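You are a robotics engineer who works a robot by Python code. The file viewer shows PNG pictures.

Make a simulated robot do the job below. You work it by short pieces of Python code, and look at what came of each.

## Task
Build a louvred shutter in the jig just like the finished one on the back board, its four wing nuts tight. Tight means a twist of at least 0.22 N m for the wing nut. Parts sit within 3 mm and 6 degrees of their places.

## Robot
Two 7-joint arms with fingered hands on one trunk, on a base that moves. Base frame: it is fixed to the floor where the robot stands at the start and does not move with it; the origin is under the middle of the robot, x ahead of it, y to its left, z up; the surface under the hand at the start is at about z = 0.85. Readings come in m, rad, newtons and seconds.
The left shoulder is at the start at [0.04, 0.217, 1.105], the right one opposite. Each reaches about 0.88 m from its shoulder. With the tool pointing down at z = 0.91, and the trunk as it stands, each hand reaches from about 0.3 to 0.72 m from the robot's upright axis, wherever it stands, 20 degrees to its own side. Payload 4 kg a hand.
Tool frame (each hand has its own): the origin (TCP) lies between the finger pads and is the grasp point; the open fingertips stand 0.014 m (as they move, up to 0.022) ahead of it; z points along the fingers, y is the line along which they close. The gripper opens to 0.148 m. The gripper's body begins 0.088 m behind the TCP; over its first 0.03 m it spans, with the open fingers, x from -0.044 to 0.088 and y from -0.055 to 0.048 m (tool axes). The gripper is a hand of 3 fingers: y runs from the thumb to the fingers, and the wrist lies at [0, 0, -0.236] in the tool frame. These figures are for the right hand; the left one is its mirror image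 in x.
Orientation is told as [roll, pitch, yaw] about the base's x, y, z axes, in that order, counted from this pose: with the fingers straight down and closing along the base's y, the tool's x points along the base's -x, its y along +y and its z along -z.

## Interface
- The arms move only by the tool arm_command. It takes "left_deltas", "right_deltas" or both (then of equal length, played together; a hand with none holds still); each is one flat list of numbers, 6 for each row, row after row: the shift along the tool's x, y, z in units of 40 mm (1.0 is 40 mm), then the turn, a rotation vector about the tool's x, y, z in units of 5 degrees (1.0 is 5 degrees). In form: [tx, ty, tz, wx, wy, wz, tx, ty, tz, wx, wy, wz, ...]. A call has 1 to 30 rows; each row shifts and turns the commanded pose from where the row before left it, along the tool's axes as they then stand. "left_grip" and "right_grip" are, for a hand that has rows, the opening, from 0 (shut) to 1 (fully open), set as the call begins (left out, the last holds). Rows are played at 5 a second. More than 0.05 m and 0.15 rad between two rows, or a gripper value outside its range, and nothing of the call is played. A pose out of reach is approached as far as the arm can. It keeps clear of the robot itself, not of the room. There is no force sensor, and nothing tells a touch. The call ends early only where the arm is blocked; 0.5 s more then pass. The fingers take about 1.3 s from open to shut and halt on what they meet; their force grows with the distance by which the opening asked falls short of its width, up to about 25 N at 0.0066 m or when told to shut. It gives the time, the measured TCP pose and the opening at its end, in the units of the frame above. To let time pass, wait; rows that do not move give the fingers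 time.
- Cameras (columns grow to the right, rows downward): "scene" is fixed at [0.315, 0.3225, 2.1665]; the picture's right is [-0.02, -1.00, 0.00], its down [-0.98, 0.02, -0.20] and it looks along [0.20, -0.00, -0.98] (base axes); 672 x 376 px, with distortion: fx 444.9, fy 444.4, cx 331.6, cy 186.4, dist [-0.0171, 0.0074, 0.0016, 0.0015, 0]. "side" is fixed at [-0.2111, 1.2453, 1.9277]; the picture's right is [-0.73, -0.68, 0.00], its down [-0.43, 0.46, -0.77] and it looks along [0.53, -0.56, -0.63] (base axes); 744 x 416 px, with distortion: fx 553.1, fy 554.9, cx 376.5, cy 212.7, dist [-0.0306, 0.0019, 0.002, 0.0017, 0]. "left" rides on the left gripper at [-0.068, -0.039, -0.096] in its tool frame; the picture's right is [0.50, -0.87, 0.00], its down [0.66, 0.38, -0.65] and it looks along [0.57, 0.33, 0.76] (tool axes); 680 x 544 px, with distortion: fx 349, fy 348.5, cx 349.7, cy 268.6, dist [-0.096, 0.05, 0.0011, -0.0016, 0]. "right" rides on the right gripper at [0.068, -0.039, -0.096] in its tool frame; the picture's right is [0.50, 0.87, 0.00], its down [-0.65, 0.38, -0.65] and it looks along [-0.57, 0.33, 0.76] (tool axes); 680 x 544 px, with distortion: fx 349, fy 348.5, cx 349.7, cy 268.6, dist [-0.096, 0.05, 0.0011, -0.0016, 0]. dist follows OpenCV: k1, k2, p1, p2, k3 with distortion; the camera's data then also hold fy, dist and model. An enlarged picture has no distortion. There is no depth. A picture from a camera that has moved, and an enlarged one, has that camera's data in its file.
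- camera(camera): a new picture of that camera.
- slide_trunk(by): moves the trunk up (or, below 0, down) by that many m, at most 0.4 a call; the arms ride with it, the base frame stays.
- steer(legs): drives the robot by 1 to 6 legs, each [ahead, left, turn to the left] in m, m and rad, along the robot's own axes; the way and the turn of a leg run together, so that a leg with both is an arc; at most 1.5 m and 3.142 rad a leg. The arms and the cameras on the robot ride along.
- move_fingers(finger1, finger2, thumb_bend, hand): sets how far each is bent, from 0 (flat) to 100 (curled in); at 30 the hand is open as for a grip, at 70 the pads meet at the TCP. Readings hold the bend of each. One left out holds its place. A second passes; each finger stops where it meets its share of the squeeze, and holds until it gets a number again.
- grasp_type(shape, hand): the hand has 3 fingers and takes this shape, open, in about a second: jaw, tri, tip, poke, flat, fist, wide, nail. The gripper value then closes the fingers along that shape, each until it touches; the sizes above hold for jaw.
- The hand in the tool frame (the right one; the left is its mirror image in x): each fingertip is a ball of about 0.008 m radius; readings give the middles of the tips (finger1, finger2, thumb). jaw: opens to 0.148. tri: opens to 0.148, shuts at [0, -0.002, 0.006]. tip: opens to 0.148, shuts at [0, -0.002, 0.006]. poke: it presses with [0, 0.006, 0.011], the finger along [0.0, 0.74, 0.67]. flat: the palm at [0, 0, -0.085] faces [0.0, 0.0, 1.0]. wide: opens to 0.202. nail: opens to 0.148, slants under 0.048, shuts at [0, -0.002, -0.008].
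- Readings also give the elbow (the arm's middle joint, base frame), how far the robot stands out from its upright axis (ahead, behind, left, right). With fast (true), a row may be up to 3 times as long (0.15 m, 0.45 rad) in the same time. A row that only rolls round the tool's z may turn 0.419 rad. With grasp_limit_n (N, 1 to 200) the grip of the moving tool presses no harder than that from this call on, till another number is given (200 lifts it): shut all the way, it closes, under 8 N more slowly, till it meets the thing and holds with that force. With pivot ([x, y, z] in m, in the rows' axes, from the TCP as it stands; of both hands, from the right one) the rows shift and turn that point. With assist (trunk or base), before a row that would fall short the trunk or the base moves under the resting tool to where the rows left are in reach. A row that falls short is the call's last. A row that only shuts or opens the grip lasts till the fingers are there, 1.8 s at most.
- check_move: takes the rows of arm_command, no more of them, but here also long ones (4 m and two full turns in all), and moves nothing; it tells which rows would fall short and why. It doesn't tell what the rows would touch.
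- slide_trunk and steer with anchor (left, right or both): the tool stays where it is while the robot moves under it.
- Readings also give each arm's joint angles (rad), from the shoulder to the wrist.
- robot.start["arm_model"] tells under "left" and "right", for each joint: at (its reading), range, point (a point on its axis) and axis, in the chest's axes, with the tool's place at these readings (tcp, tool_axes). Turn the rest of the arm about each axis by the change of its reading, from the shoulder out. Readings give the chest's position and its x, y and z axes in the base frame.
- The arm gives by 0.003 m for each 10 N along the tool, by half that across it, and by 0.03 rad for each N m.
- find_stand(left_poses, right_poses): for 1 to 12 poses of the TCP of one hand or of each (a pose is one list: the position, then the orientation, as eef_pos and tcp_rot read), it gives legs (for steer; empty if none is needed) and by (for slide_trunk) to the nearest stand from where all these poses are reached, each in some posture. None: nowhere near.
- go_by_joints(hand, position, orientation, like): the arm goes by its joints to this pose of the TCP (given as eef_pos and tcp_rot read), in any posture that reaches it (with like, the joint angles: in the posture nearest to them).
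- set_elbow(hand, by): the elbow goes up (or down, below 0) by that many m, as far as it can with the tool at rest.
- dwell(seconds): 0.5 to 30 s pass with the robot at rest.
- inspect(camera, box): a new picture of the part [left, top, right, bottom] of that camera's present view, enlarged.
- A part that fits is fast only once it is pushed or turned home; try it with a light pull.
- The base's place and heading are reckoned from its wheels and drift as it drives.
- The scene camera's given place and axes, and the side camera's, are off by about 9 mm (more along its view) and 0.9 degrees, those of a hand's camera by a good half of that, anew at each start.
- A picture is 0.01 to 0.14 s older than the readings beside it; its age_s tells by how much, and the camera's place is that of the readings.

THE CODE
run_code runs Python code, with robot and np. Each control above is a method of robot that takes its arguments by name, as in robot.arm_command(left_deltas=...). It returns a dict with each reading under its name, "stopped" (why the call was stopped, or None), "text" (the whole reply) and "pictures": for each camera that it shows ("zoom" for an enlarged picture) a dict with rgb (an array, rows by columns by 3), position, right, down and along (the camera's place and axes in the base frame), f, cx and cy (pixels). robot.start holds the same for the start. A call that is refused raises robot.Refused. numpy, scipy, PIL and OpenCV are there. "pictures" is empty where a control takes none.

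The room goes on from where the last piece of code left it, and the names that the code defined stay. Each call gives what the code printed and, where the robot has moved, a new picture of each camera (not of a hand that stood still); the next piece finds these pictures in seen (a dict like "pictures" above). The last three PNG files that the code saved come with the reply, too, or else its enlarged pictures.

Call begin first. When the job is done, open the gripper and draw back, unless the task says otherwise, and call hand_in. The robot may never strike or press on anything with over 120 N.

Request:
begin()

```text
The code runs in /workdir/runs/start0.
clock: 0.0
left_eef_pos: [0.3482, 0.2897, 1.1505]
left_tcp_rot: [-0.002, 0.002, -0.002]
left_opening: 0.1478
left_shape: jaw
left_bend: [30.0, 30.0, 30.0]
left_fingertips: [[-0.0713, 0.0407, 0.0058], [0.0712, 0.0416, 0.0068], [-0.0004, -0.082, 0.0054]]
left_joint angles: [2.297, 0.967, -1.534, 1.932, -2.005, 2.625, -1.541]
left_elbow: [0.2124, 0.4986, 1.2595]
right_eef_pos: [0.4393, -0.1081, 1.1372]
right_tcp_rot: [0.0, 0.003, -0.001]
right_opening: 0.1479
right_shape: jaw
right_bend: [30.0, 30.0, 30.0]
right_fingertips: [[0.0713, 0.0409, 0.0056], [-0.071, 0.0407, 0.0062], [0.0004, -0.0822, 0.006]]
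right_joint angles: [2.135, 0.459, -1.511, 1.623, -1.89, 2.318, 1.97]
right_elbow: [0.3281, -0.3506, 1.289]
trunk travel left (down, up): [-0.275, 0.231]
robot x, y, heading: [-0.0003, 0.0014, 0.004]
stands out: [0.522, 0.276, 0.569, 0.416]
chest position: [0.0039, 0.0011, 1.1049]
chest axes: [[1.0, 0.0, -0.0039], [0.0, 1.0, -0.0009], [0.0039, 0.0009, 1.0]]
at 0 s; pictures: scene, right, left, side
```

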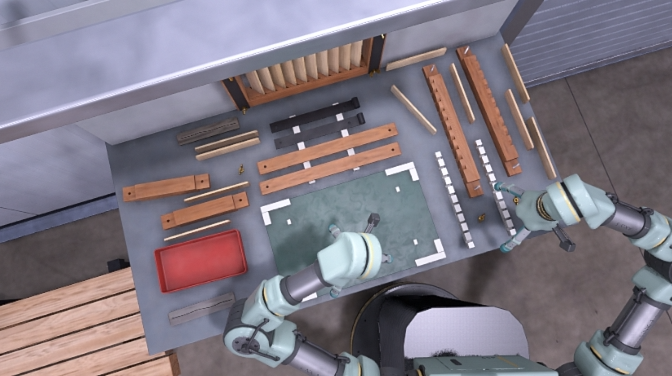

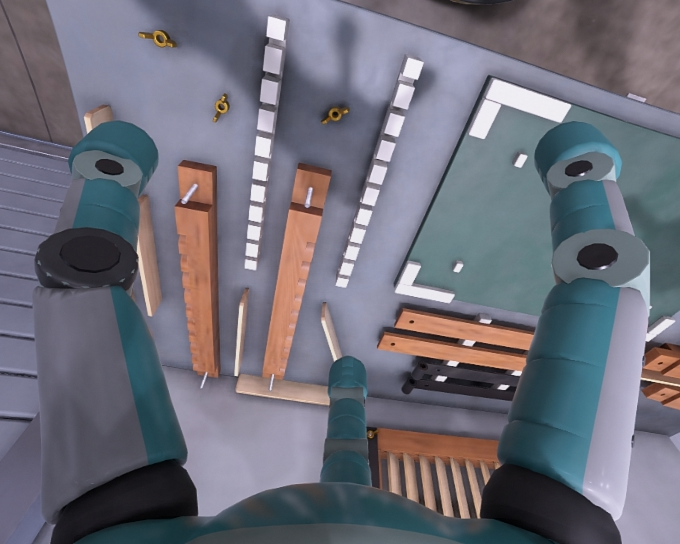

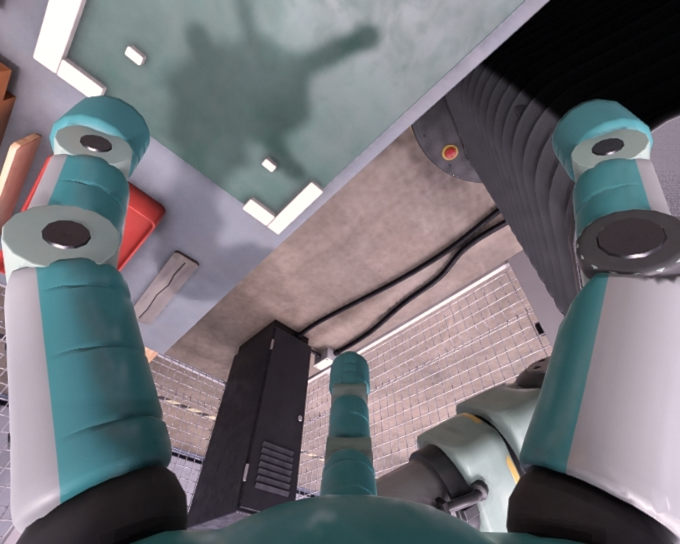

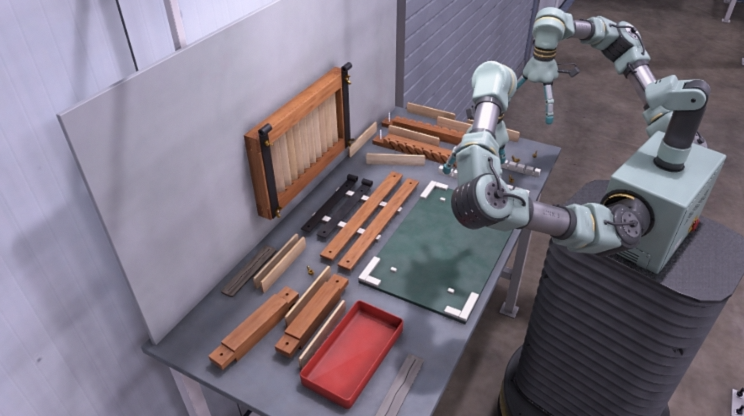

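```python
import numpy as np, cv2, time
from PIL import Image
print(robot.start.keys())
print(robot.start["arm_model"])
def save(p,name):
    Image.fromarray(p['rgb'] if isinstance(p,dict) else p).save(name)
r=robot.inspect(camera="side",box=[230,50,380,230]); print(r['text']); print(r.keys()); z=r['pictures']['zoom']; print({k:v for k,v in z.items() if k!='rgb'}, z['rgb'].shape); save(z,'a.png')
r=robot.inspect(camera="scene",box=[210,20,400,130]); save(r['pictures']['zoom'],'b.png')
r=robot.inspect(camera="scene",box=[380,30,570,260]); save(r['pictures']['zoom'],'c.png')
```

```text
dict_keys(['stopped', 'text', 'clock', 'left_eef_pos', 'left_tcp_rot', 'left_opening', 'left_shape', 'left_bend', 'left_fingertips', 'left_joint angles', 'left_elbow', 'right_eef_pos', 'right_tcp_rot', 'right_opening', 'right_shape', 'right_bend', 'right_fingertips', 'right_joint angles', 'right_elbow', 'trunk travel left (down, up)', 'robot x, y, heading', 'stands out', 'chest position', 'chest axes', 'pictures', 'arm_model'])
{'left': {'at': [2.29738, 0.96691, -1.53432, 1.93173, -2.00608, 2.62515, -1.54147], 'range': [[-1.15192, 2.96706], [-0.40143, 2.56563], [-2.56563, 2.56563], [0.03491, 2.51327], [-2.86234, 2.86234], [-2.86234, 2.86234], [-3.00197, 3.00197]], 'point': [[0.0357, 0.1455, 0.0011], [0.0357, 0.2156, 0.0012], [0.082, 0.3058, 0.0427], [0.2078, 0.499, 0.1571], [0.2616, 0.4431, 0.2098], [0.3374, 0.2878, 0.2862], [0.3378, 0.2878, 0.2312]], 'axis': [[0.0, -1.0, -0.0009], [-0.6672, -0.0006, 0.7449], [-0.423, -0.8228, -0.3796], [0.6891, -0.02, -0.7244], [-0.4011, 0.822, -0.4043], [0.0216, 0.8653, 0.5007], [-0.007, -0.0005, 1.0]], 'slides': [False, False, False, False, False, False, False], 'tcp': [0.3391, 0.2879, 0.0505], 'tool_axes': [[-1.0, -0.0002, -0.007], [-0.0002, 1.0, 0.0005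], [0.007, 0.0005, -1.0]]}, 'right': {'at': [2.13471, 0.45885, -1.51163, 1.62228, -1.88949, 2.31797, 1.9703], 'range': [[-1.15192, 2.96706], [-0.40143, 2.56563], [-2.56563, 2.56563], [0.03491, 2.51327], [-2.86234, 2.86234], [-2.86234, 2.86234], [-3.00197, 3.00197]], 'point': [[0.0357, -0.1474, 0.0008], [0.0357, -0.2175, 0.0008], [0.1185, -0.2661, 0.0536], [0.322, -0.3525, 0.1854], [0.372, -0.283, 0.2237], [0.429, -0.1099, 0.2734], [0.4293, -0.1098, 0.2184]], 'axis': [[0.0, -1.0, -0.0009], [0.5378, 0.0007, -0.8431], [0.7559, -0.4434, 0.4817], [-0.5589, -0.0537, 0.8275], [0.3016, 0.9164, 0.2632], [-0.3326, 0.7991, -0.5007], [0.0065, 0.002, -1.0]], 'slides': [False, False, False, False, False, False, False], 'tcp': [0.4305, -0.1094, 0.0377], 'tool_axes': [[-1.0, 0.0012, -0.0065], [0.0012, 1.0, 0.002], [0.0065, 0.002, -1.0]]}}
2.31 times; it has an f, cx and cy of its own
dict_keys(['stopped', 'text', '2.31 times; it has an f, cx and cy of its own', 'pictures'])
{'position': array([-0.2111,  1.2453,  1.9277]), 'right': array([-0.7304, -0.683 ,  0.    ]), 'down': array([-0.4332,  0.4633, -0.7731]), 'along': array([ 0.5281, -0.5647, -0.6343]), 'f': 1276.1, 'cx': 538.3, 'cy': 377.1, 'age_s': 0.038} (417, 744, 3)
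at 0 s; pictures: a.png, b.png, c.png
```

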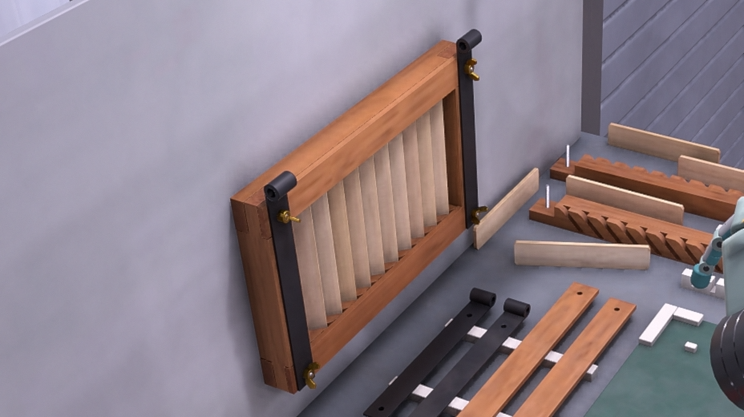

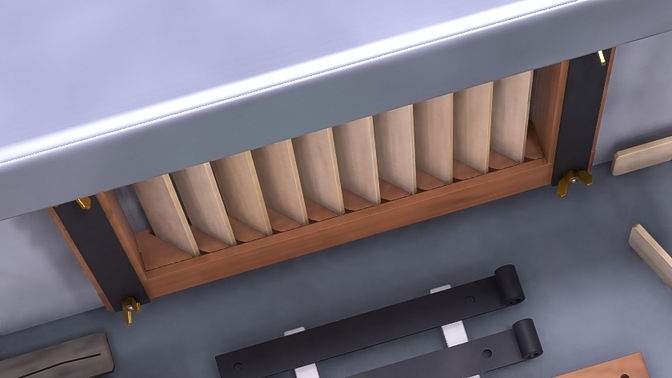

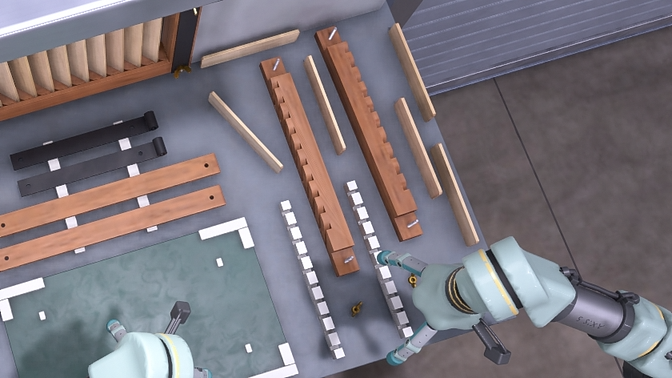

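```python
r=robot.inspect(camera="scene",box=[110,100,290,240]); save(r['pictures']['zoom'],'a.png')
r=robot.inspect(camera="side",box=[195,230,375,390]); save(r['pictures']['zoom'],'b.png')
r=robot.inspect(camera="side",box=[345,90,565,200]); save(r['pictures']['zoom'],'c.png')
```

```text
at 0 s; pictures: a.png, b.png, c.png
```

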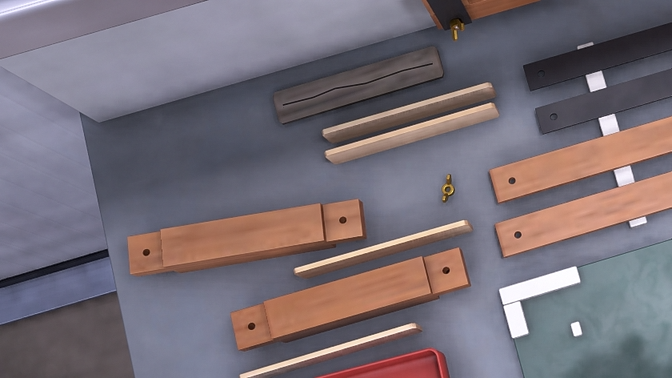

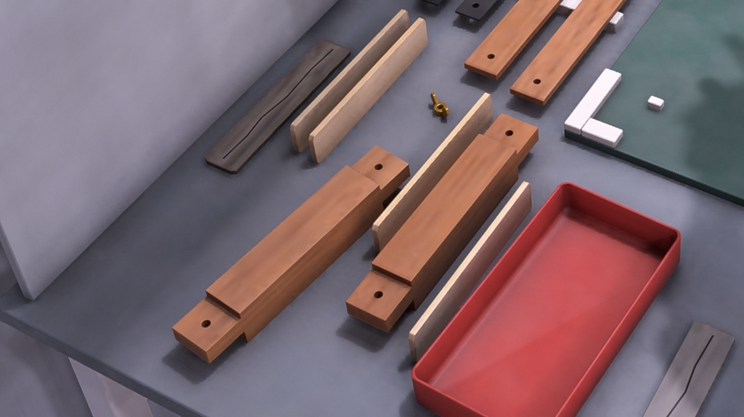

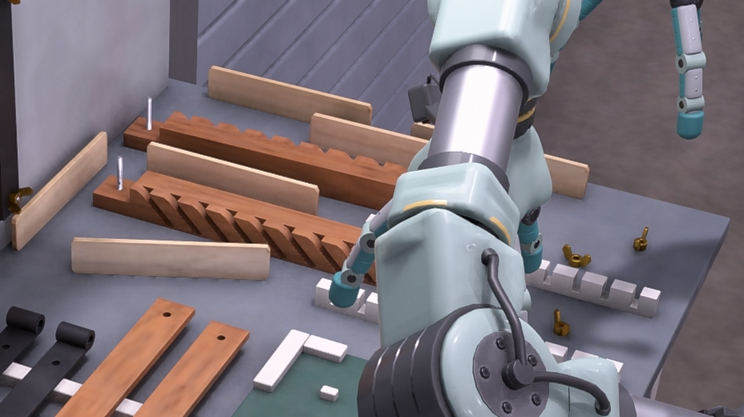

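```python
r=robot.inspect(camera="side",box=[240,115,310,225]); save(r['pictures']['zoom'],'a.png')
r=robot.inspect(camera="right",box=[150,140,370,400]); save(r['pictures']['zoom'],'b.png')
r=robot.inspect(camera="right",box=[360,290,540,500]); save(r['pictures']['zoom'],'c.png')
```

```text
at 0 s; pictures: a.png, b.png, c.png
```

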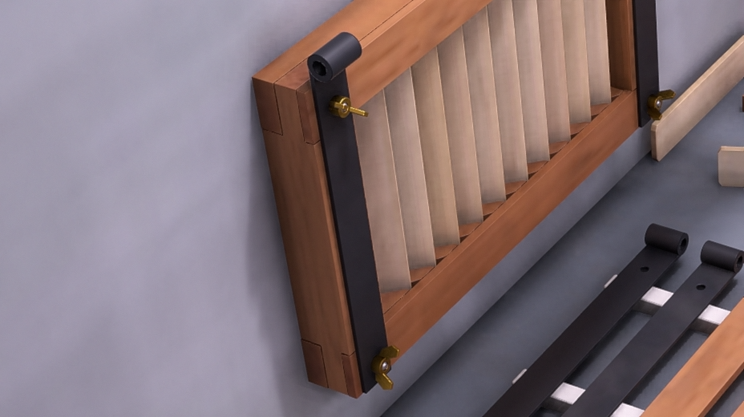

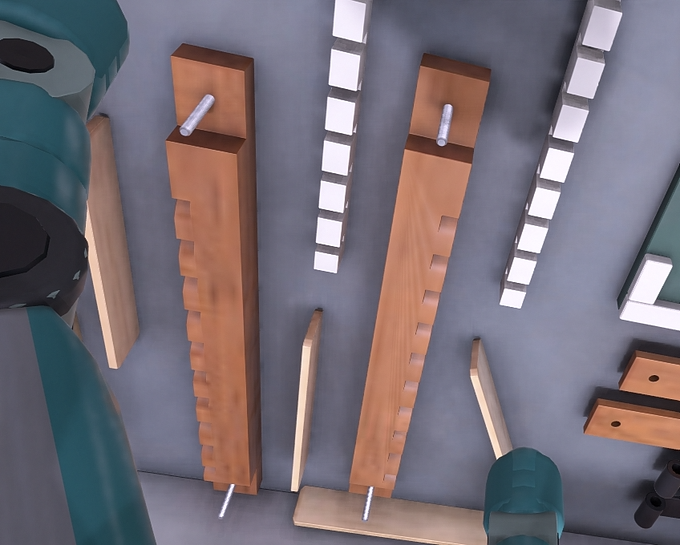

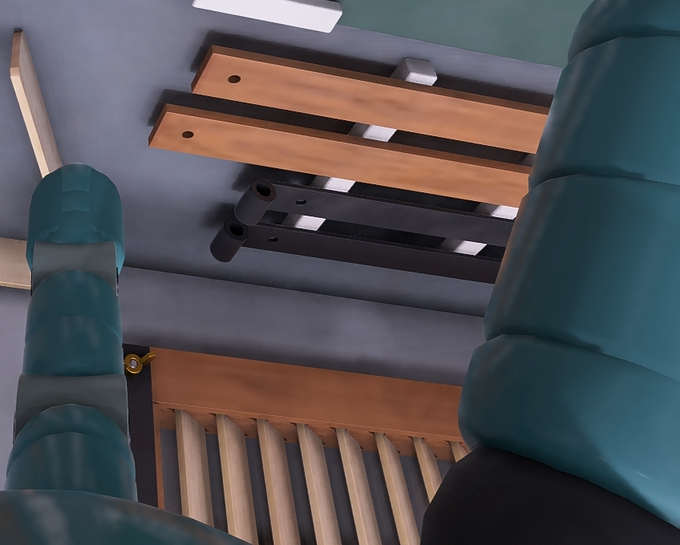

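```python
from scipy.spatial.transform import Rotation as Rot
from scipy.optimize import least_squares
R0=np.diag([-1.,1,-1])
def rpy2R(r): return Rot.from_euler('xyz',r).as_matrix()@R0
def R2rpy(R): return Rot.from_matrix(R@R0.T).as_euler('xyz')
for k,p in robot.start['pictures'].items(): print(k,{a:b for a,b in p.items() if a!='rgb'})
def camR(p):
    M=np.array([p['right'],p['down'],p['along']],float).T
    U,_,Vt=np.linalg.svd(M); return U@Vt
def camK(p):
    return np.array([[p['f'],0,p['cx']],[0,p.get('fy',p['f']),p['cy']],[0,0,1.]]), np.array(p.get('dist',[0,0,0,0,0]),float)
def proj(p,X):
    X=np.atleast_2d(np.array(X,float)); Xc=(X-p['position'])@camR(p)
    K,d=camK(p); x=Xc[:,0]/Xc[:,2]; y=Xc[:,1]/Xc[:,2]; r2=x*x+y*y
    rad=1+d[0]*r2+d[1]*r2*r2+d[4]*r2**3
    xd=x*rad+2*d[2]*x*y+d[3]*(r2+2*x*x); yd=y*rad+d[2]*(r2+2*y*y)+2*d[3]*x*y
    return np.stack([K[0,0]*xd+K[0,2],K[1,1]*yd+K[1,2]],1)
def ray(p,uv):
    K,d=camK(p); uv=np.array(uv,float).reshape(-1,1,2)
    n=cv2.undistortPointsIter(uv,K,d,None,None,(cv2.TERM_CRITERIA_COUNT|cv2.TERM_CRITERIA_EPS,50,1e-9)).reshape(-1,2)
    D=np.c_[n,np.ones(len(n))]@camR(p).T
    return D/np.linalg.norm(D,axis=1,keepdims=True)
def back(p,uv,z):
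    D=ray(p,uv); t=(z-p['position'][2])/D[:,2]
    return p['position']+D*t[:,None]
sc=robot.start['pictures']['scene']; sd=robot.start['pictures']['side']
print(back(sc,[[261,207],[412,162],[445,257],[150,355],[107,144],[500,35]],0.85))
```

```text
scene {'position': array([0.315 , 0.3225, 2.1665]), 'right': array([-0.0166, -0.9999,  0.    ]), 'down': array([-0.9795,  0.0162, -0.201 ]), 'along': array([ 0.201 , -0.0033, -0.9796]), 'f': 444.9, 'cx': 331.6, 'cy': 186.4, 'fy': 444.4, 'dist': array([-0.0171,  0.0074,  0.0016,  0.0015,  0.    ]), 'model': 'radial', 'age_s': 0.048}
right {'position': array([ 0.371 , -0.1481,  1.2337]), 'right': array([-4.990e-01,  8.666e-01,  8.000e-04]), 'down': array([0.6562, 0.3772, 0.6535]), 'along': array([ 0.5661,  0.3266, -0.7569]), 'f': 349.0, 'cx': 349.7, 'cy': 268.6, 'fy': 348.5, 'dist': array([-0.096 ,  0.05  ,  0.0011, -0.0016,  0.    ]), 'model': 'radial', 'age_s': 0.039}
left {'position': array([0.4154, 0.2517, 1.2456]), 'right': array([-0.5007, -0.8656,  0.0023]), 'down': array([-0.6539,  0.38  ,  0.6542]), 'along': array([-0.5673,  0.326 , -0.7563]), 'f': 349.0, 'cx': 349.7, 'cy': 268.6, 'fy': 348.5, 'dist': array([-0.096 ,  0.05  ,  0.0011, -0.0016,  0.    ]), 'model': 'radial', 'age_s': 0.046}
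side {'position': array([-0.2111,  1.2453,  1.9277]), 'right': array([-0.7304, -0.683 ,  0.    ]), 'down': array([-0.4332,  0.4633, -0.7731]), 'along': array([ 0.5281, -0.5647, -0.6343]), 'f': 553.1, 'cx': 376.5, 'cy': 212.7, 'fy': 554.9, 'dist': array([-0.0306,  0.0019,  0.002 ,  0.0017,  0.    ]), 'model': 'radial', 'age_s': 0.038}
[[ 0.52562955  0.53053298  0.85      ]
 [ 0.65730677  0.07118737  0.85      ]
 [ 0.36870922 -0.01005766  0.85      ]
 [ 0.10925024  0.83778523  0.85      ]
 [ 0.73156028  1.01251265  0.85      ]
 [ 1.08125974 -0.23897735  0.85      ]]
at 0 s; pictures: none, as the robot has not moved
```

```python
print({k:robot.start[k] for k in ['left_eef_pos','left_tcp_rot','left_joint angles','robot x, y, heading','left_fingertips']})
TH=np.radians(16.0)
def Rz(a): return Rot.from_euler('z',a).as_matrix()
def T2B(X): return np.array(X,float)@Rz(TH).T
def B2T(X): return np.array(X,float)@Rz(TH)
def ortho(ps,a0,a1,l0,l1,z,res,grid=0.05,T2B=T2B):
    # picture: up = +a, left = +l
    A=np.arange(a1,a0,-res); L=np.arange(l1,l0,-res)
    LL,AA=np.meshgrid(L,A)
    X=T2B(np.stack([AA.ravel(),LL.ravel(),np.full(AA.size,z)],1))
    out=np.zeros(AA.shape+(3,),np.uint8)
    for p in ps:
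        uv=proj(p,X).astype(np.float32).reshape(AA.shape+(2,))
        dep=((X-p['position'])@camR(p))
        front=((dep[:,2]>0.01)&(np.hypot(dep[:,0],dep[:,1])<1.6*dep[:,2])).reshape(AA.shape)
        h,w=p['rgb'].shape[:2]
        m=(uv[...,0]>=0)&(uv[...,0]<w-1)&(uv[...,1]>=0)&(uv[...,1]<h-1)&front
        im=cv2.remap(p['rgb'],uv[...,0],uv[...,1],cv2.INTER_CUBIC)
        out[m]=im[m]
    if grid:
        for a in np.arange(np.ceil(a0/grid)*grid,a1,grid):
            y=int(round((a1-a)/res)); cv2.line(out,(0,y),(8,y),(255,255,0),1); cv2.putText(out,'%.3f'%a if grid<0.02 else '%.2f'%a,(10,y+4),0,0.35,(255,255,0),1)
        for l in np.arange(np.ceil(l0/grid)*grid,l1,grid):
            x=int(round((l1-l)/res)); cv2.line(out,(x,0),(x,8),(255,255,0),1); cv2.putText(out,'%.2f'%l,(x-12,20),0,0.35,(255,255,0),1)
            for a in np.arange(np.ceil(a0/grid)*grid,a1,grid):
                y=int(round((a1-a)/res)); cv2.circle(out,(x,y),1,(0,255,255),-1)
    return out
def tiles(cam,x0,y0,x1,y1,w,h):
    ps=[]
    for y in np.arange(y0,y1,h-6):
        for x in np.arange(x0,x1,w-6):
            ps.append(robot.inspect(camera=cam,box=[int(x),int(y),int(min(x+w,672 if cam=='scene' else 744)),int(min(y+h,376 if cam=='scene' else 416))])['pictures']['zoom'])
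    return ps
t=time.time()
tl0=tiles('scene',95,20,575,370,168,94); print(len(tl0),time.time()-t)
save(ortho(tl0,0.28,1.05,-0.6,0.85,0.86,0.001),'a.png')
```

```text
{'left_eef_pos': [0.3482, 0.2897, 1.1505], 'left_tcp_rot': [-0.002, 0.002, -0.002], 'left_joint angles': [2.297, 0.967, -1.534, 1.932, -2.005, 2.625, -1.541], 'robot x, y, heading': [-0.0003, 0.0014, 0.004], 'left_fingertips': [[-0.0713, 0.0407, 0.0058], [0.0712, 0.0416, 0.0068], [-0.0004, -0.082, 0.0054]]}
12 6.711092233657837
at 0 s; pictures: a.png
```

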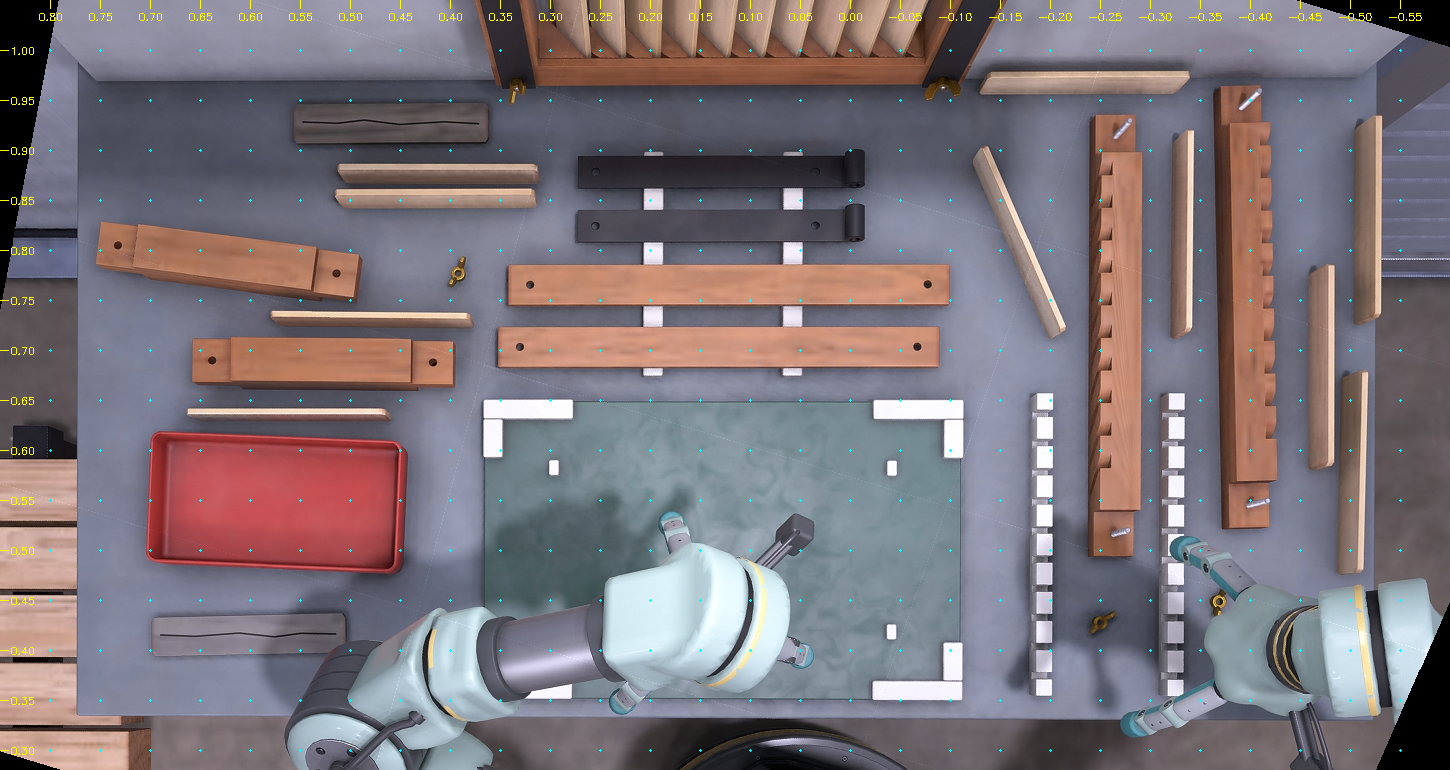

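```python
S={'r':robot.start}
def upd(r):
    if 'left_eef_pos' in r: S['r']=r
    if r.get('stopped'): print('STOPPED:',r['stopped'])
    return r
def pose(h):
    r=S['r']; return np.array(r[h+'_eef_pos']), rpy2R(r[h+'_tcp_rot'])
def rows_between(p0,Ra,p1,Rb,dl=0.03,da=0.12,n=None):
    w=Rot.from_matrix(Ra.T@Rb).as_rotvec(); d=p1-p0
    if n is None: n=max(1,int(np.ceil(max(np.linalg.norm(d)/dl,np.linalg.norm(w)/da)-1e-9)))
    rows=[]; R=Ra.copy(); dR=Rot.from_rotvec(w/n).as_matrix()
    for i in range(n):
        rows.append(list(R.T@(d/n)/0.04)+list(w/n/np.radians(5))); R=R@dR
    return rows
def flat(rows): return [float(x) for r in rows for x in r]
def send(h,rows,grip=None,**kw):
    r=None
    for i in range(0,len(rows),30):
        a={h+'_deltas':flat(rows[i:i+30])}
        if grip is not None: a[h+'_grip']=float(grip)
        r=upd(robot.arm_command(**a,**kw))
        if r.get('stopped'): break
    return r
r=upd(robot.steer(legs=[[0,0,float(TH)-0.004]])); print(r['text'])
print(r['pictures'].keys())
```

```text
clock: 1.5
left_eef_pos: [0.2555, 0.3739, 1.1501]
left_tcp_rot: [-0.003, 0.001, 0.276]
left_opening: 0.1478
left_shape: jaw
left_bend: [30.0, 30.0, 30.0]
left_fingertips: [[-0.0713, 0.0407, 0.0058], [0.0712, 0.0416, 0.0068], [-0.0004, -0.082, 0.0054]]
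left_joint angles: [2.295, 0.967, -1.534, 1.93, -2.005, 2.623, -1.541]
left_elbow: [0.0686, 0.5395, 1.26]
right_eef_pos: [0.4535, 0.0166, 1.1374]
right_tcp_rot: [-0.001, 0.003, 0.275]
right_opening: 0.1479
right_shape: jaw
right_bend: [30.0, 30.0, 30.0]
right_fingertips: [[0.0713, 0.0409, 0.0056], [-0.071, 0.0407, 0.0062], [0.0004, -0.0822, 0.006]]
right_joint angles: [2.135, 0.459, -1.513, 1.62, -1.89, 2.32, 1.967]
right_elbow: [0.4099, -0.25, 1.2878]
trunk travel left (down, up): [-0.275, 0.231]
robot x, y, heading: [-0.0019, -0.0004, 0.279]
stands out: [0.523, 0.276, 0.568, 0.417]
chest position: [0.004, 0.0015, 1.1049]
chest axes: [[0.9615, 0.2749, -0.0041], [-0.2749, 0.9615, -0.0001], [0.0039, 0.0013, 1.0]]
dict_keys([])
at 1 s; pictures: scene, right, left, side
```

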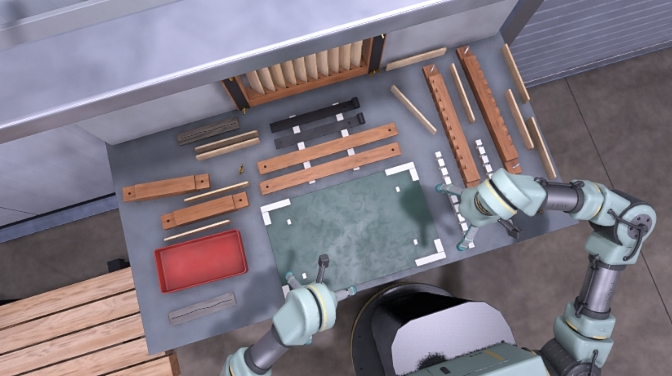

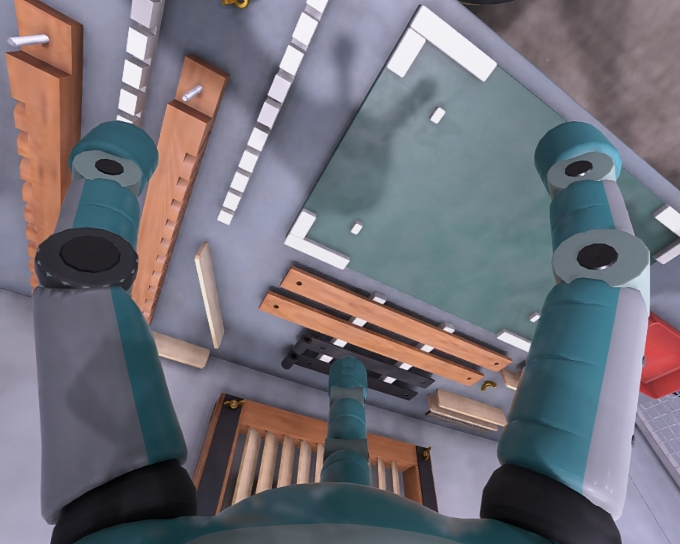

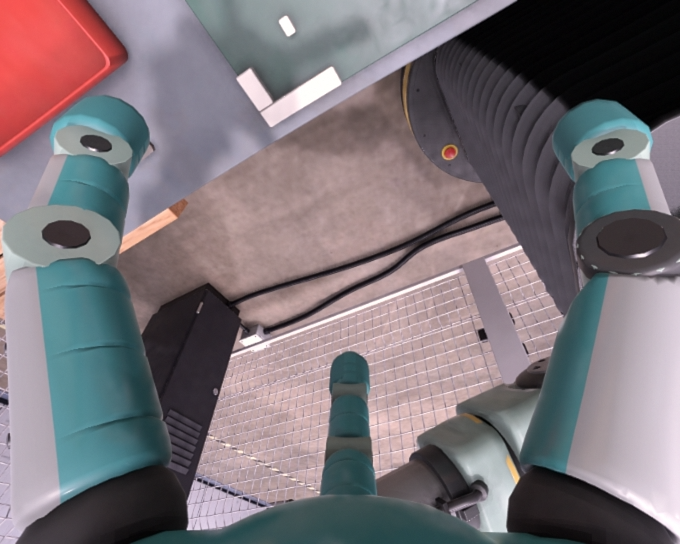

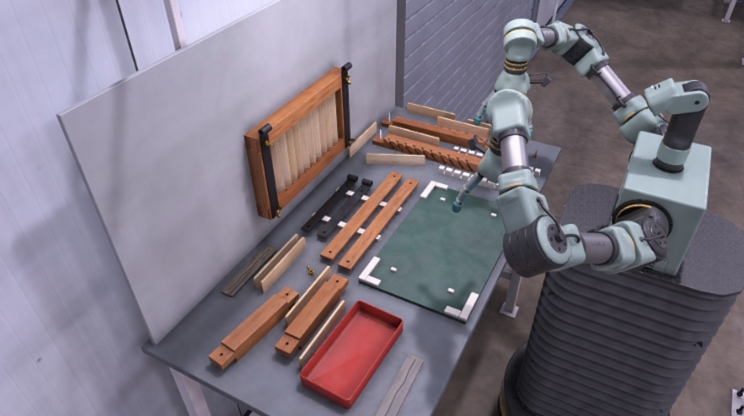

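```python
W={'th':-float(TH),'t':np.zeros(3)}   # odometry frame -> table frame
def o2t(X): return np.array(X,float)@Rz(W['th']).T+W['t']
def t2o(X): return (np.array(X,float)-W['t'])@Rz(W['th'])
def poseT(h):
    p,R=pose(h); return o2t(p), Rz(W['th'])@R
def RT(yaw=0,tl=0,ta=0):
    # yaw about z (deg), then tilt about table a axis (ta) and about l axis (tl)
    return Rot.from_euler('y',tl,degrees=True).as_matrix()@Rot.from_euler('x',ta,degrees=True).as_matrix()@Rz(np.radians(yaw))@R0
def show(h):
    p,R=poseT(h); print(h,np.round(p,4),np.round(np.degrees(R2rpy(R)),2),'q',S['r'][h+'_joint angles'],'op',S['r'][h+'_opening'])
def go0(h,p,R=None,grip=None,dl=0.035,da=0.13,**kw):
    p0,Ra=poseT(h)
    if R is None: R=Ra
    return send(h,rows_between(p0,Ra,np.array(p,float),R,dl,da),grip,**kw)
def camInTool(h,pic):
    p,R=pose(h); return R.T@(pic['position']-p), R.T@camR(pic)
show('right')
for p,yaw in [([0.45,-0.05,1.08],0),([0.45,-0.05,1.08],0),([0.45,-0.05,1.08],0),([0.5,-0.05,1.05],20),([0.5,-0.05,1.05],20)]:
    r=go0('right',p,RT(yaw)); show('right'); 
    pic=robot.camera(camera='right')['pictures']['right']
    a,b=camInTool('right',pic); print('   ',np.round(a,4),np.round(b[:,2],4), list(r['pictures'].keys()), r['clock'])
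print(r['text'])
```

```text
right [ 0.4405 -0.109   1.1374] [-0.06  0.17 -0.24] q [2.135, 0.459, -1.513, 1.62, -1.89, 2.32, 1.967] op 0.1479
right [ 0.4476 -0.0488  1.0823] [-0.06  0.17 -0.24] q [1.995, 0.337, -1.473, 1.641, -1.93, 2.208, 2.157] op 0.1479
    [ 0.0663 -0.0405 -0.0977] [-0.5658  0.329   0.756 ] [] 3.4
right [ 0.4511 -0.0518  1.0792] [ 0.06 -0.29  0.33] q [1.99, 0.344, -1.473, 1.649, -1.936, 2.197, 2.154] op 0.1479
    [ 0.0688 -0.039  -0.0984] [-0.5664  0.3281  0.756 ] [] 4.3
right [ 0.45   -0.0505  1.0798] [ 0.17 -0.11  0.16] q [1.99, 0.34, -1.471, 1.646, -1.936, 2.201, 2.155] op 0.1479
    [ 0.0685 -0.0385 -0.098 ] [-0.5664  0.3271  0.7564] [] 4.8
right [ 0.4995 -0.0474  1.0508] [ 0.06  0.46 19.87] q [1.963, 0.293, -1.581, 1.471, -1.929, 2.119, 1.698] op 0.1479
    [ 0.0689 -0.0394 -0.0976] [-0.5656  0.328   0.7567] [] 5.9
right [ 0.4998 -0.0492  1.0502] [ 0.06 -0.17 19.92] q [1.958, 0.307, -1.574, 1.492, -1.936, 2.105, 1.712] op 0.1479
    [ 0.0687 -0.0417 -0.0964] [-0.5673  0.326   0.7562] [] 6.6
clock: 6.6
left_eef_pos: [0.2551, 0.3743, 1.1496]
left_tcp_rot: [-0.003, 0.001, 0.276]
left_opening: 0.1478
left_shape: jaw
left_bend: [30.0, 30.0, 30.0]
left_fingertips: [[-0.0713, 0.0407, 0.0058], [0.0712, 0.0416, 0.0068], [-0.0004, -0.082, 0.0054]]
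left_joint angles: [2.297, 0.967, -1.534, 1.932, -2.005, 2.625, -1.541]
left_elbow: [0.0686, 0.5395, 1.26]
right_eef_pos: [0.494, 0.0905, 1.0502]
right_tcp_rot: [0.001, -0.003, 0.627]
right_opening: 0.1479
right_shape: jaw
right_bend: [30.0, 30.0, 30.0]
right_fingertips: [[0.0713, 0.0409, 0.0056], [-0.071, 0.0407, 0.0062], [0.0004, -0.0822, 0.006]]
right_joint angles: [1.958, 0.307, -1.574, 1.492, -1.936, 2.105, 1.712]
right_elbow: [0.44, -0.1849, 1.2418]
right joints allow a turn about the tool's z of: [1.745, -4.712]
trunk travel left (down, up): [-0.275, 0.231]
robot x, y, heading: [-0.0019, -0.0003, 0.277]
stands out: [0.565, 0.276, 0.569, 0.36]
chest position: [0.0037, 0.0027, 1.1038]
chest axes: [[0.9616, 0.2744, -0.0042], [-0.2744, 0.9616, -0.001], [0.0038, 0.0021, 1.0]]
at 7 s; pictures: scene, right, side
```

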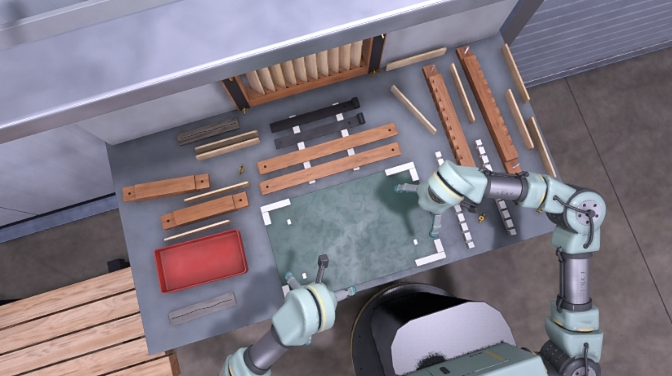

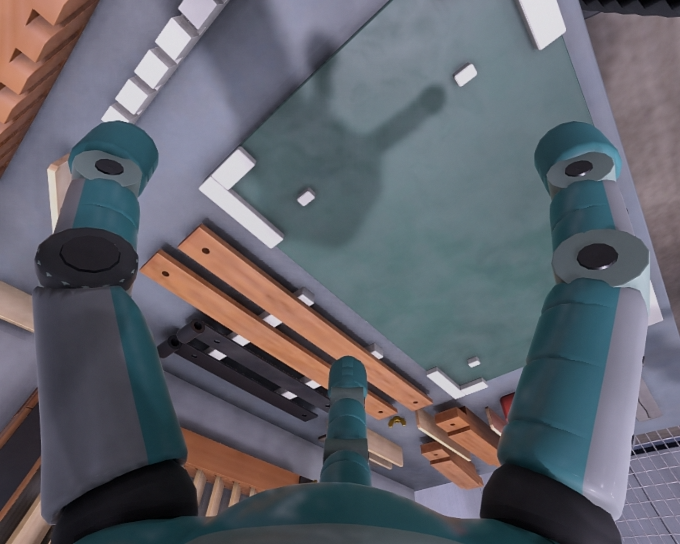

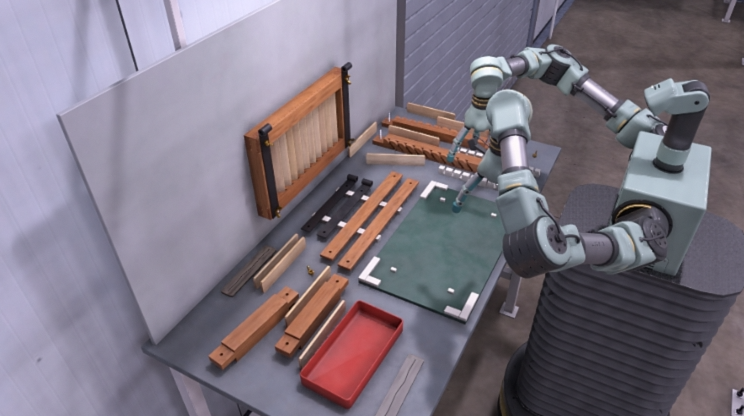

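```python
for i in range(4):
    r=upd(robot.dwell(seconds=0.5)); pic=robot.camera(camera='right')['pictures']['right']
    print(r['right_eef_pos'],r['right_tcp_rot'],pic['position'],pic['along'],r['robot x, y, heading'])
for i in range(8):
    r=send('right',[[0,0,0.05*(1 if i%2==0 else -1),0,0,0]]); 
    pic=robot.camera(camera='right')['pictures']['right']
    print(r['right_eef_pos'],r['right_tcp_rot'],pic['position'],pic['along'],r['robot x, y, heading'],r['clock'])
    r=upd(robot.dwell(seconds=0.5)); pic=robot.camera(camera='right')['pictures']['right']
    print('  ',r['right_eef_pos'],r['right_tcp_rot'],pic['position'],pic['along'],r['robot x, y, heading'])
print(robot.camera(camera='right')['text'])
```

```text
[0.4938, 0.0907, 1.0501] [0.001, -0.003, 0.627] [0.4625 0.0165 1.1464] [ 0.2694  0.5984 -0.7545] [-0.0019, -0.0003, 0.277]
[0.4938, 0.0908, 1.0501] [0.001, -0.003, 0.627] [0.4625 0.0166 1.1464] [ 0.2694  0.5982 -0.7546] [-0.0019, -0.0003, 0.277]
[0.4937, 0.0908, 1.0501] [0.001, -0.003, 0.627] [0.4625 0.0166 1.1464] [ 0.2694  0.5983 -0.7546] [-0.0019, -0.0003, 0.277]
[0.4937, 0.0908, 1.0501] [0.001, -0.003, 0.627] [0.4625 0.0166 1.1464] [ 0.2694  0.5982 -0.7546] [-0.0019, -0.0004, 0.277]
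[0.4943, 0.0884, 1.0484] [0.001, -0.003, 0.627] [0.4611 0.0158 1.1469] [ 0.2685  0.5986 -0.7548] [-0.0019, -0.0003, 0.277] 9.1
   [0.4943, 0.0884, 1.0482] [0.001, -0.003, 0.627] [0.4611 0.0158 1.1467] [ 0.2684  0.5986 -0.7548] [-0.0019, -0.0003, 0.277]
[0.4954, 0.0894, 1.0489] [0.001, -0.003, 0.627] [0.4632 0.0165 1.1455] [ 0.2692  0.599  -0.7542] [-0.0019, -0.0004, 0.277] 10.1
   [0.4954, 0.0895, 1.0491] [0.001, -0.003, 0.627] [0.4632 0.0166 1.1456] [ 0.2693  0.5989 -0.7542] [-0.0019, -0.0003, 0.277]
[0.4947, 0.0891, 1.0488] [0.001, -0.003, 0.627] [0.4626 0.0171 1.1443] [ 0.2681  0.5992 -0.7544] [-0.0019, -0.0003, 0.277] 11.1
   [0.4947, 0.089, 1.0487] [0.001, -0.003, 0.627] [0.4626 0.017  1.1441] [ 0.2681  0.5992 -0.7544] [-0.0019, -0.0003, 0.277]
[0.4949, 0.0899, 1.0494] [0.001, -0.003, 0.627] [0.4635 0.0157 1.1455] [ 0.2682  0.6001 -0.7536] [-0.0019, -0.0003, 0.277] 12.2
   [0.4949, 0.09, 1.0496] [0.001, -0.003, 0.627] [0.4635 0.0157 1.1456] [ 0.2682  0.6002 -0.7536] [-0.0019, -0.0004, 0.277]
[0.4946, 0.0885, 1.0485] [0.001, -0.003, 0.627] [0.4633 0.0159 1.1456] [ 0.2691  0.598  -0.755 ] [-0.0019, -0.0004, 0.277] 13.4
   [0.4945, 0.0887, 1.0483] [0.001, -0.003, 0.627] [0.4632 0.0161 1.1454] [ 0.2689  0.5979 -0.7551] [-0.0019, -0.0003, 0.277]
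[0.4945, 0.0875, 1.0498] [0.001, -0.003, 0.627] [0.4629 0.0167 1.1468] [ 0.2695  0.5996 -0.7535] [-0.0019, -0.0003, 0.277] 14.5
   [0.4945, 0.0876, 1.05] [0.001, -0.003, 0.627] [0.4629 0.0168 1.1469] [ 0.2696  0.5995 -0.7535] [-0.0019, -0.0003, 0.277]
[0.4954, 0.0881, 1.0478] [0.001, -0.003, 0.627] [0.4629 0.0161 1.1445] [ 0.2685  0.5994 -0.7541] [-0.0019, -0.0003, 0.277] 15.9
   [0.4954, 0.088, 1.0477] [0.001, -0.003, 0.627] [0.4629 0.016  1.1445] [ 0.2683  0.5994 -0.7542] [-0.0019, -0.0003, 0.277]
[0.4948, 0.0896, 1.049] [0.001, -0.003, 0.627] [0.4634 0.0163 1.145 ] [ 0.2692  0.5992 -0.754 ] [-0.0019, -0.0004, 0.277] 16.9
   [0.4948, 0.0896, 1.0491] [0.001, -0.003, 0.627] [0.4634 0.0163 1.1452] [ 0.2691  0.5993 -0.7539] [-0.0019, -0.0004, 0.277]
taken
at 17 s; pictures: scene, side
```

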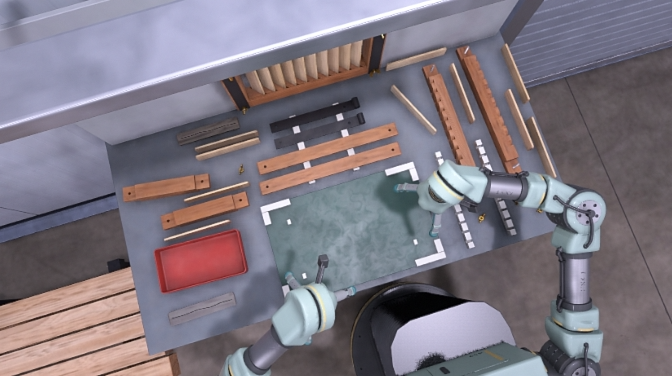

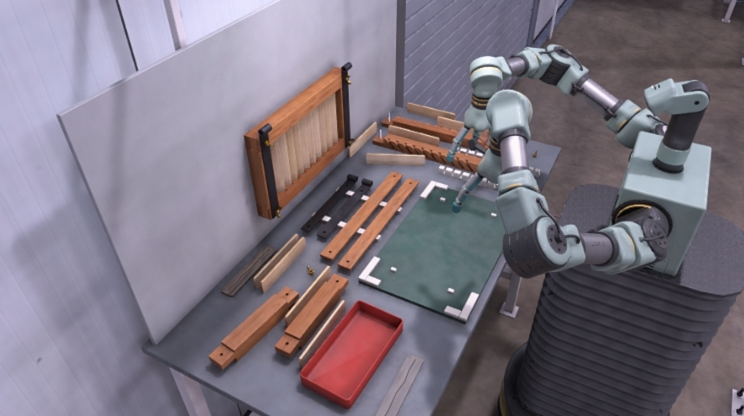

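```python
def zoomat(cam,XT,size=None,pic=None):
    # enlarged picture around a table-frame point
    if cam in('scene','side'):
        p=robot.start['pictures'][cam]; uv=proj(p,T2B(XT))[0]
    Wd,H={'scene':(672,376),'side':(744,416)}[cam]
    k=size or 6; w=Wd/k; h=H/k
    x0=int(np.clip(uv[0]-w/2,0,Wd-w)); y0=int(np.clip(uv[1]-h/2,0,H-h))
    return robot.inspect(camera=cam,box=[x0,y0,int(x0+w),int(y0+h)])['pictures']['zoom']
z=zoomat('scene',[0.66,-0.05,0.86]); print({k:v for k,v in z.items() if k!='rgb'}); save(z,'a.png')
z=zoomat('side',[0.66,-0.05,0.86]); save(z,'b.png')
z=zoomat('side',[0.80,-0.25,0.88]); save(z,'c.png')
```

```text
{'position': array([0.315 , 0.3225, 2.1665]), 'right': array([-0.0166, -0.9999,  0.    ]), 'down': array([-0.9795,  0.0162, -0.201 ]), 'along': array([ 0.201 , -0.0033, -0.9796]), 'f': 2667.7, 'cx': -26.6, 'cy': 323.5, 'age_s': 0.035}
at 17 s; pictures: a.png, b.png, c.png
```

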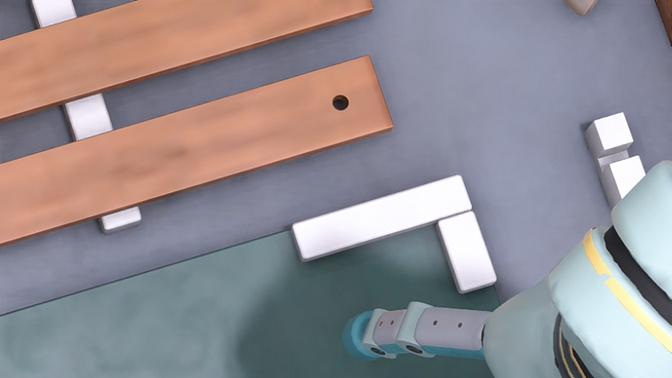

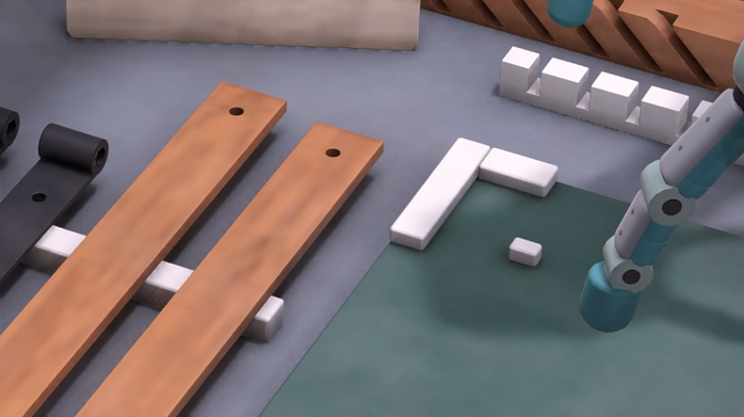

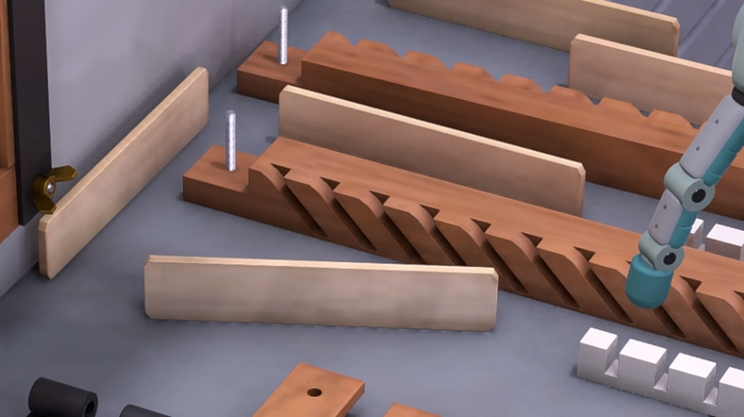

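```python
CMD={}
OFF={'right':np.array([0.068,-0.039,-0.096]),'left':np.array([-0.068,-0.039,-0.096])}
def nomR(h):
    s=1 if h=='right' else -1
    al=np.array([-0.5664*s,0.327,0.7565]); al/=np.linalg.norm(al); ri=np.array([0.5,0.866*s,0]); ri-=al*(ri@al); ri/=np.linalg.norm(ri)
    return np.array([ri,np.cross(al,ri),al]).T
print(np.round(nomR('right').T,3),np.round(nomR('left').T,3))
def sync(h):
    p,R=pose(h); pic=robot.camera(camera=h)['pictures'][h]
    R2=camR(pic)@nomR(h).T; p2=pic['position']-R2@OFF[h]
    Rm=Rot.from_matrix([R,R2,R2]).mean().as_matrix()
    CMD[h]=((p+p2)/2,Rm); return CMD[h]
def cmdT(h):
    p,R=CMD[h]; return o2t(p), Rz(W['th'])@R
def integrate(h,rows):
    p,R=CMD[h]; p=p.copy()
    for r in rows:
        p=p+R@(np.array(r[:3])*0.04); R=R@Rot.from_rotvec(np.array(r[3:])*np.radians(5)).as_matrix()
    CMD[h]=(p,R)
def err(h):
    p,R=pose(h); pc,Rc=CMD[h]
    return Rz(W['th'])@(p-pc), Rz(W['th'])@Rot.from_matrix(R@Rc.T).as_rotvec()
def play(h,rows,grip=None,**kw):
    r=send(h,rows,grip,**kw); integrate(h,rows)
    e,w=err(h)
    if r.get('stopped') or np.linalg.norm(e)>0.005 or np.linalg.norm(w)>0.02:
        print('!! off by',np.round(e*1000,1),np.round(np.degrees(w),1)); print([l for l in r['text'].split('\n') if ':' not in l or 'row' in l or 'short' in l])
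    return r
def go(h,p=None,R=None,grip=None,dl=0.035,da=0.13,n=None,**kw):
    p0,Ra=cmdT(h)
    if R is None: R=Ra
    if p is None: p=p0
    return play(h,rows_between(p0,Ra,np.array(p,float),R,dl,da,n),grip,**kw)
def chk(h,path):
    p0,Ra=cmdT(h); rows=[]
    for p,R in path:
        rows+=rows_between(p0,Ra,np.array(p,float),R,0.3,0.7); p0,Ra=np.array(p,float),R
    return robot.check_move(**{h+'_deltas':flat(rows)})['text']
def lookpose(h,F,d,R):
    return np.array(F)-d*(R@nomR(h)[:,2])-R@OFF[h]
sync('right'); sync('left')
plan=[([0.55,-0.15,0.86],0.30,RT(-35)),([0.55,-0.2,0.86],0.32,RT(0)),([0.6,-0.1,0.86],0.3,RT(0,-10,-15)),([0.55,-0.1,0.86],0.3,RT(45,0,0)),
([0.5,-0.15,0.86],0.3,RT(90,0,-15)),([0.48,-0.15,0.86],0.3,RT(135,-10,0)),([0.48,-0.2,0.86],0.3,RT(180,-15,0)),([0.48,-0.22,0.86],0.28,RT(225,0,10)),([0.5,-0.25,0.86],0.28,RT(150,-25,0))]
path=[(lookpose('right',F,d,R),R) for F,d,R in plan]
for p,R in path: print(np.round(p,3))
print(chk('right',path))
```

```text
[[ 0.5    0.866  0.   ]
 [-0.655  0.378 -0.654]
 [-0.566  0.327  0.756]] [[ 0.5   -0.866 -0.   ]
 [ 0.655  0.378 -0.654]
 [ 0.566  0.327  0.756]]
[ 0.433 -0.14   0.991]
[ 0.437 -0.266  1.006]
[ 0.475 -0.123  0.982]
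[ 0.52  -0.214  0.991]
[ 0.559 -0.215  1.013]
[ 0.569 -0.18   1.009]
[ 0.545 -0.141  1.013]
[ 0.507 -0.14   0.992]
[ 0.546 -0.25   1.009]
every row is in reach
right fingertips at the last pose, as now bent (base frame): [[0.651, -0.148, 1.022], [0.525, -0.11, 0.97], [0.612, -0.011, 1.022]]
at 17 s; pictures: scene, side
```

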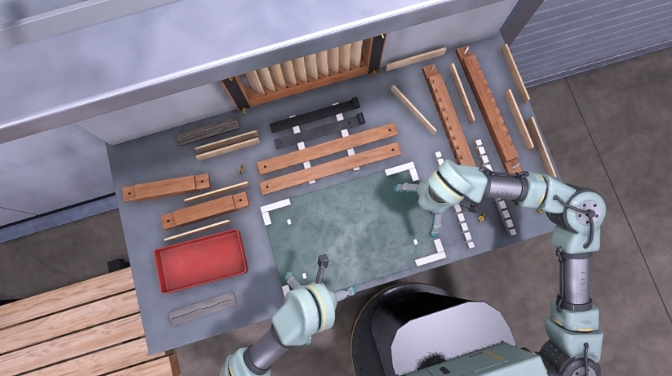

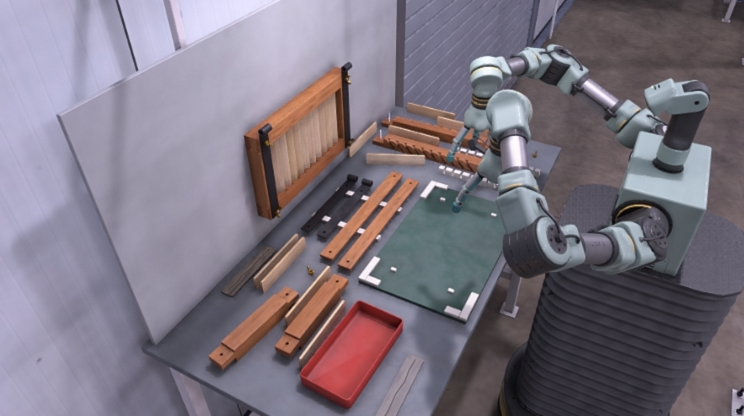

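```python
VIEWS=[]
def snap(h,tiles_=True,settle=0.6):
    if settle: upd(robot.dwell(seconds=settle))
    full=robot.camera(camera=h)['pictures'][h]
    ts=[]
    if tiles_:
        for box in [(0,0,340,272),(340,0,680,272),(0,200,340,472),(340,200,680,472),(170,60,510,332)]:
            ts.append(robot.inspect(camera=h,box=list(box))['pictures']['zoom'])
    v=dict(h=h,full=full,tiles=ts,read=pose(h),cmd=(CMD[h][0].copy(),CMD[h][1].copy()),W=dict(W),tips=np.array(S['r'][h+'_fingertips']),q=S['r'][h+'_joint angles'],r=S['r'])
    return v
for p,R in path:
    go('right',p+[0,0,0.015],R); v=snap('right'); VIEWS.append(v)
    e,w=err('right'); print(np.round(e*1000,1),np.round(np.degrees(w),2),v['q'],np.round(o2t(S['r']['right_elbow']),2),S['r']['chest position'])
def sheet(ims,cols=3,sc=0.66):
    ims=[cv2.resize(i,None,fx=sc,fy=sc,interpolation=cv2.INTER_AREA) if sc!=1 else i for i in ims]
    h=max(i.shape[0] for i in ims); w=max(i.shape[1] for i in ims)
    rows=int(np.ceil(len(ims)/cols)); out=np.zeros((rows*h,cols*w,3),np.uint8)
    for k,i in enumerate(ims): out[k//cols*h:k//cols*h+i.shape[0],k%cols*w:k%cols*w+i.shape[1]]=i
    return out
save(sheet([v['full']['rgb'] for v in VIEWS]),'a.png')
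```

```text
[-1.2 -1.1 -0.8] [-0.09  0.07 -0.08] [1.813, 0.611, -1.431, 1.95, -2.051, 2.182, 2.793] [ 0.34 -0.4   1.18] [0.0042, 0.002, 1.1041]
[-0.3 -1.3 -0.7] [-0.34 -0.23  0.27] [1.974, 0.906, -1.613, 1.925, -2.005, 2.168, 1.852] [ 0.27 -0.49  1.2 ] [0.0041, 0.0014, 1.1041]
[-0.8 -0.2 -2.6] [ 0.1  -0.03 -0.17] [1.934, 0.412, -1.667, 1.874, -2.22, 2.192, 2.246] [ 0.36 -0.34  1.23] [0.0039, 0.0017, 1.1048]
[-0.2  0.1  0.1] [-0.32 -0.16 -0.15] [1.96, 0.66, -1.735, 1.604, -1.937, 2.009, 1.047] [ 0.33 -0.42  1.22] [0.0041, 0.0012, 1.1048]
[-0.1  0.6  0.5] [-0.13 -0.17  0.1 ] [2.093, 0.417, -1.995, 1.365, -1.951, 2.075, 0.117] [ 0.35 -0.34  1.27] [0.0042, 0.0016, 1.1048]
[-0.7 -0.4  0.9] [-0.12 -0.03  0.12] [2.042, 0.557, -1.841, 1.534, -1.868, 1.775, -0.407] [ 0.33 -0.39  1.24] [0.0041, 0.0014, 1.1048]
[ 0.5 -0.8  0.4] [ 0.06 -0.13  0.09] [2.091, 0.536, -1.85, 1.719, -1.876, 1.67, -0.944] [ 0.33 -0.38  1.26] [0.004, 0.0015, 1.1048]
[-1.3 -0.4 -0.2] [-0.29 -0.28  0.27] [2.021, 0.606, -1.824, 1.667, -1.63, 1.684, -1.871] [ 0.33 -0.4   1.24] [0.0041, 0.0014, 1.1048]
[-2.1 -0.8 -1.4] [-0.19  0.1   0.05] [2.072, 0.853, -1.82, 1.918, -2.091, 1.635, -0.478] [ 0.27 -0.47  1.22] [0.0038, 0.0021, 1.1041]
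at 42 s; pictures: scene, right, side, a.png
```

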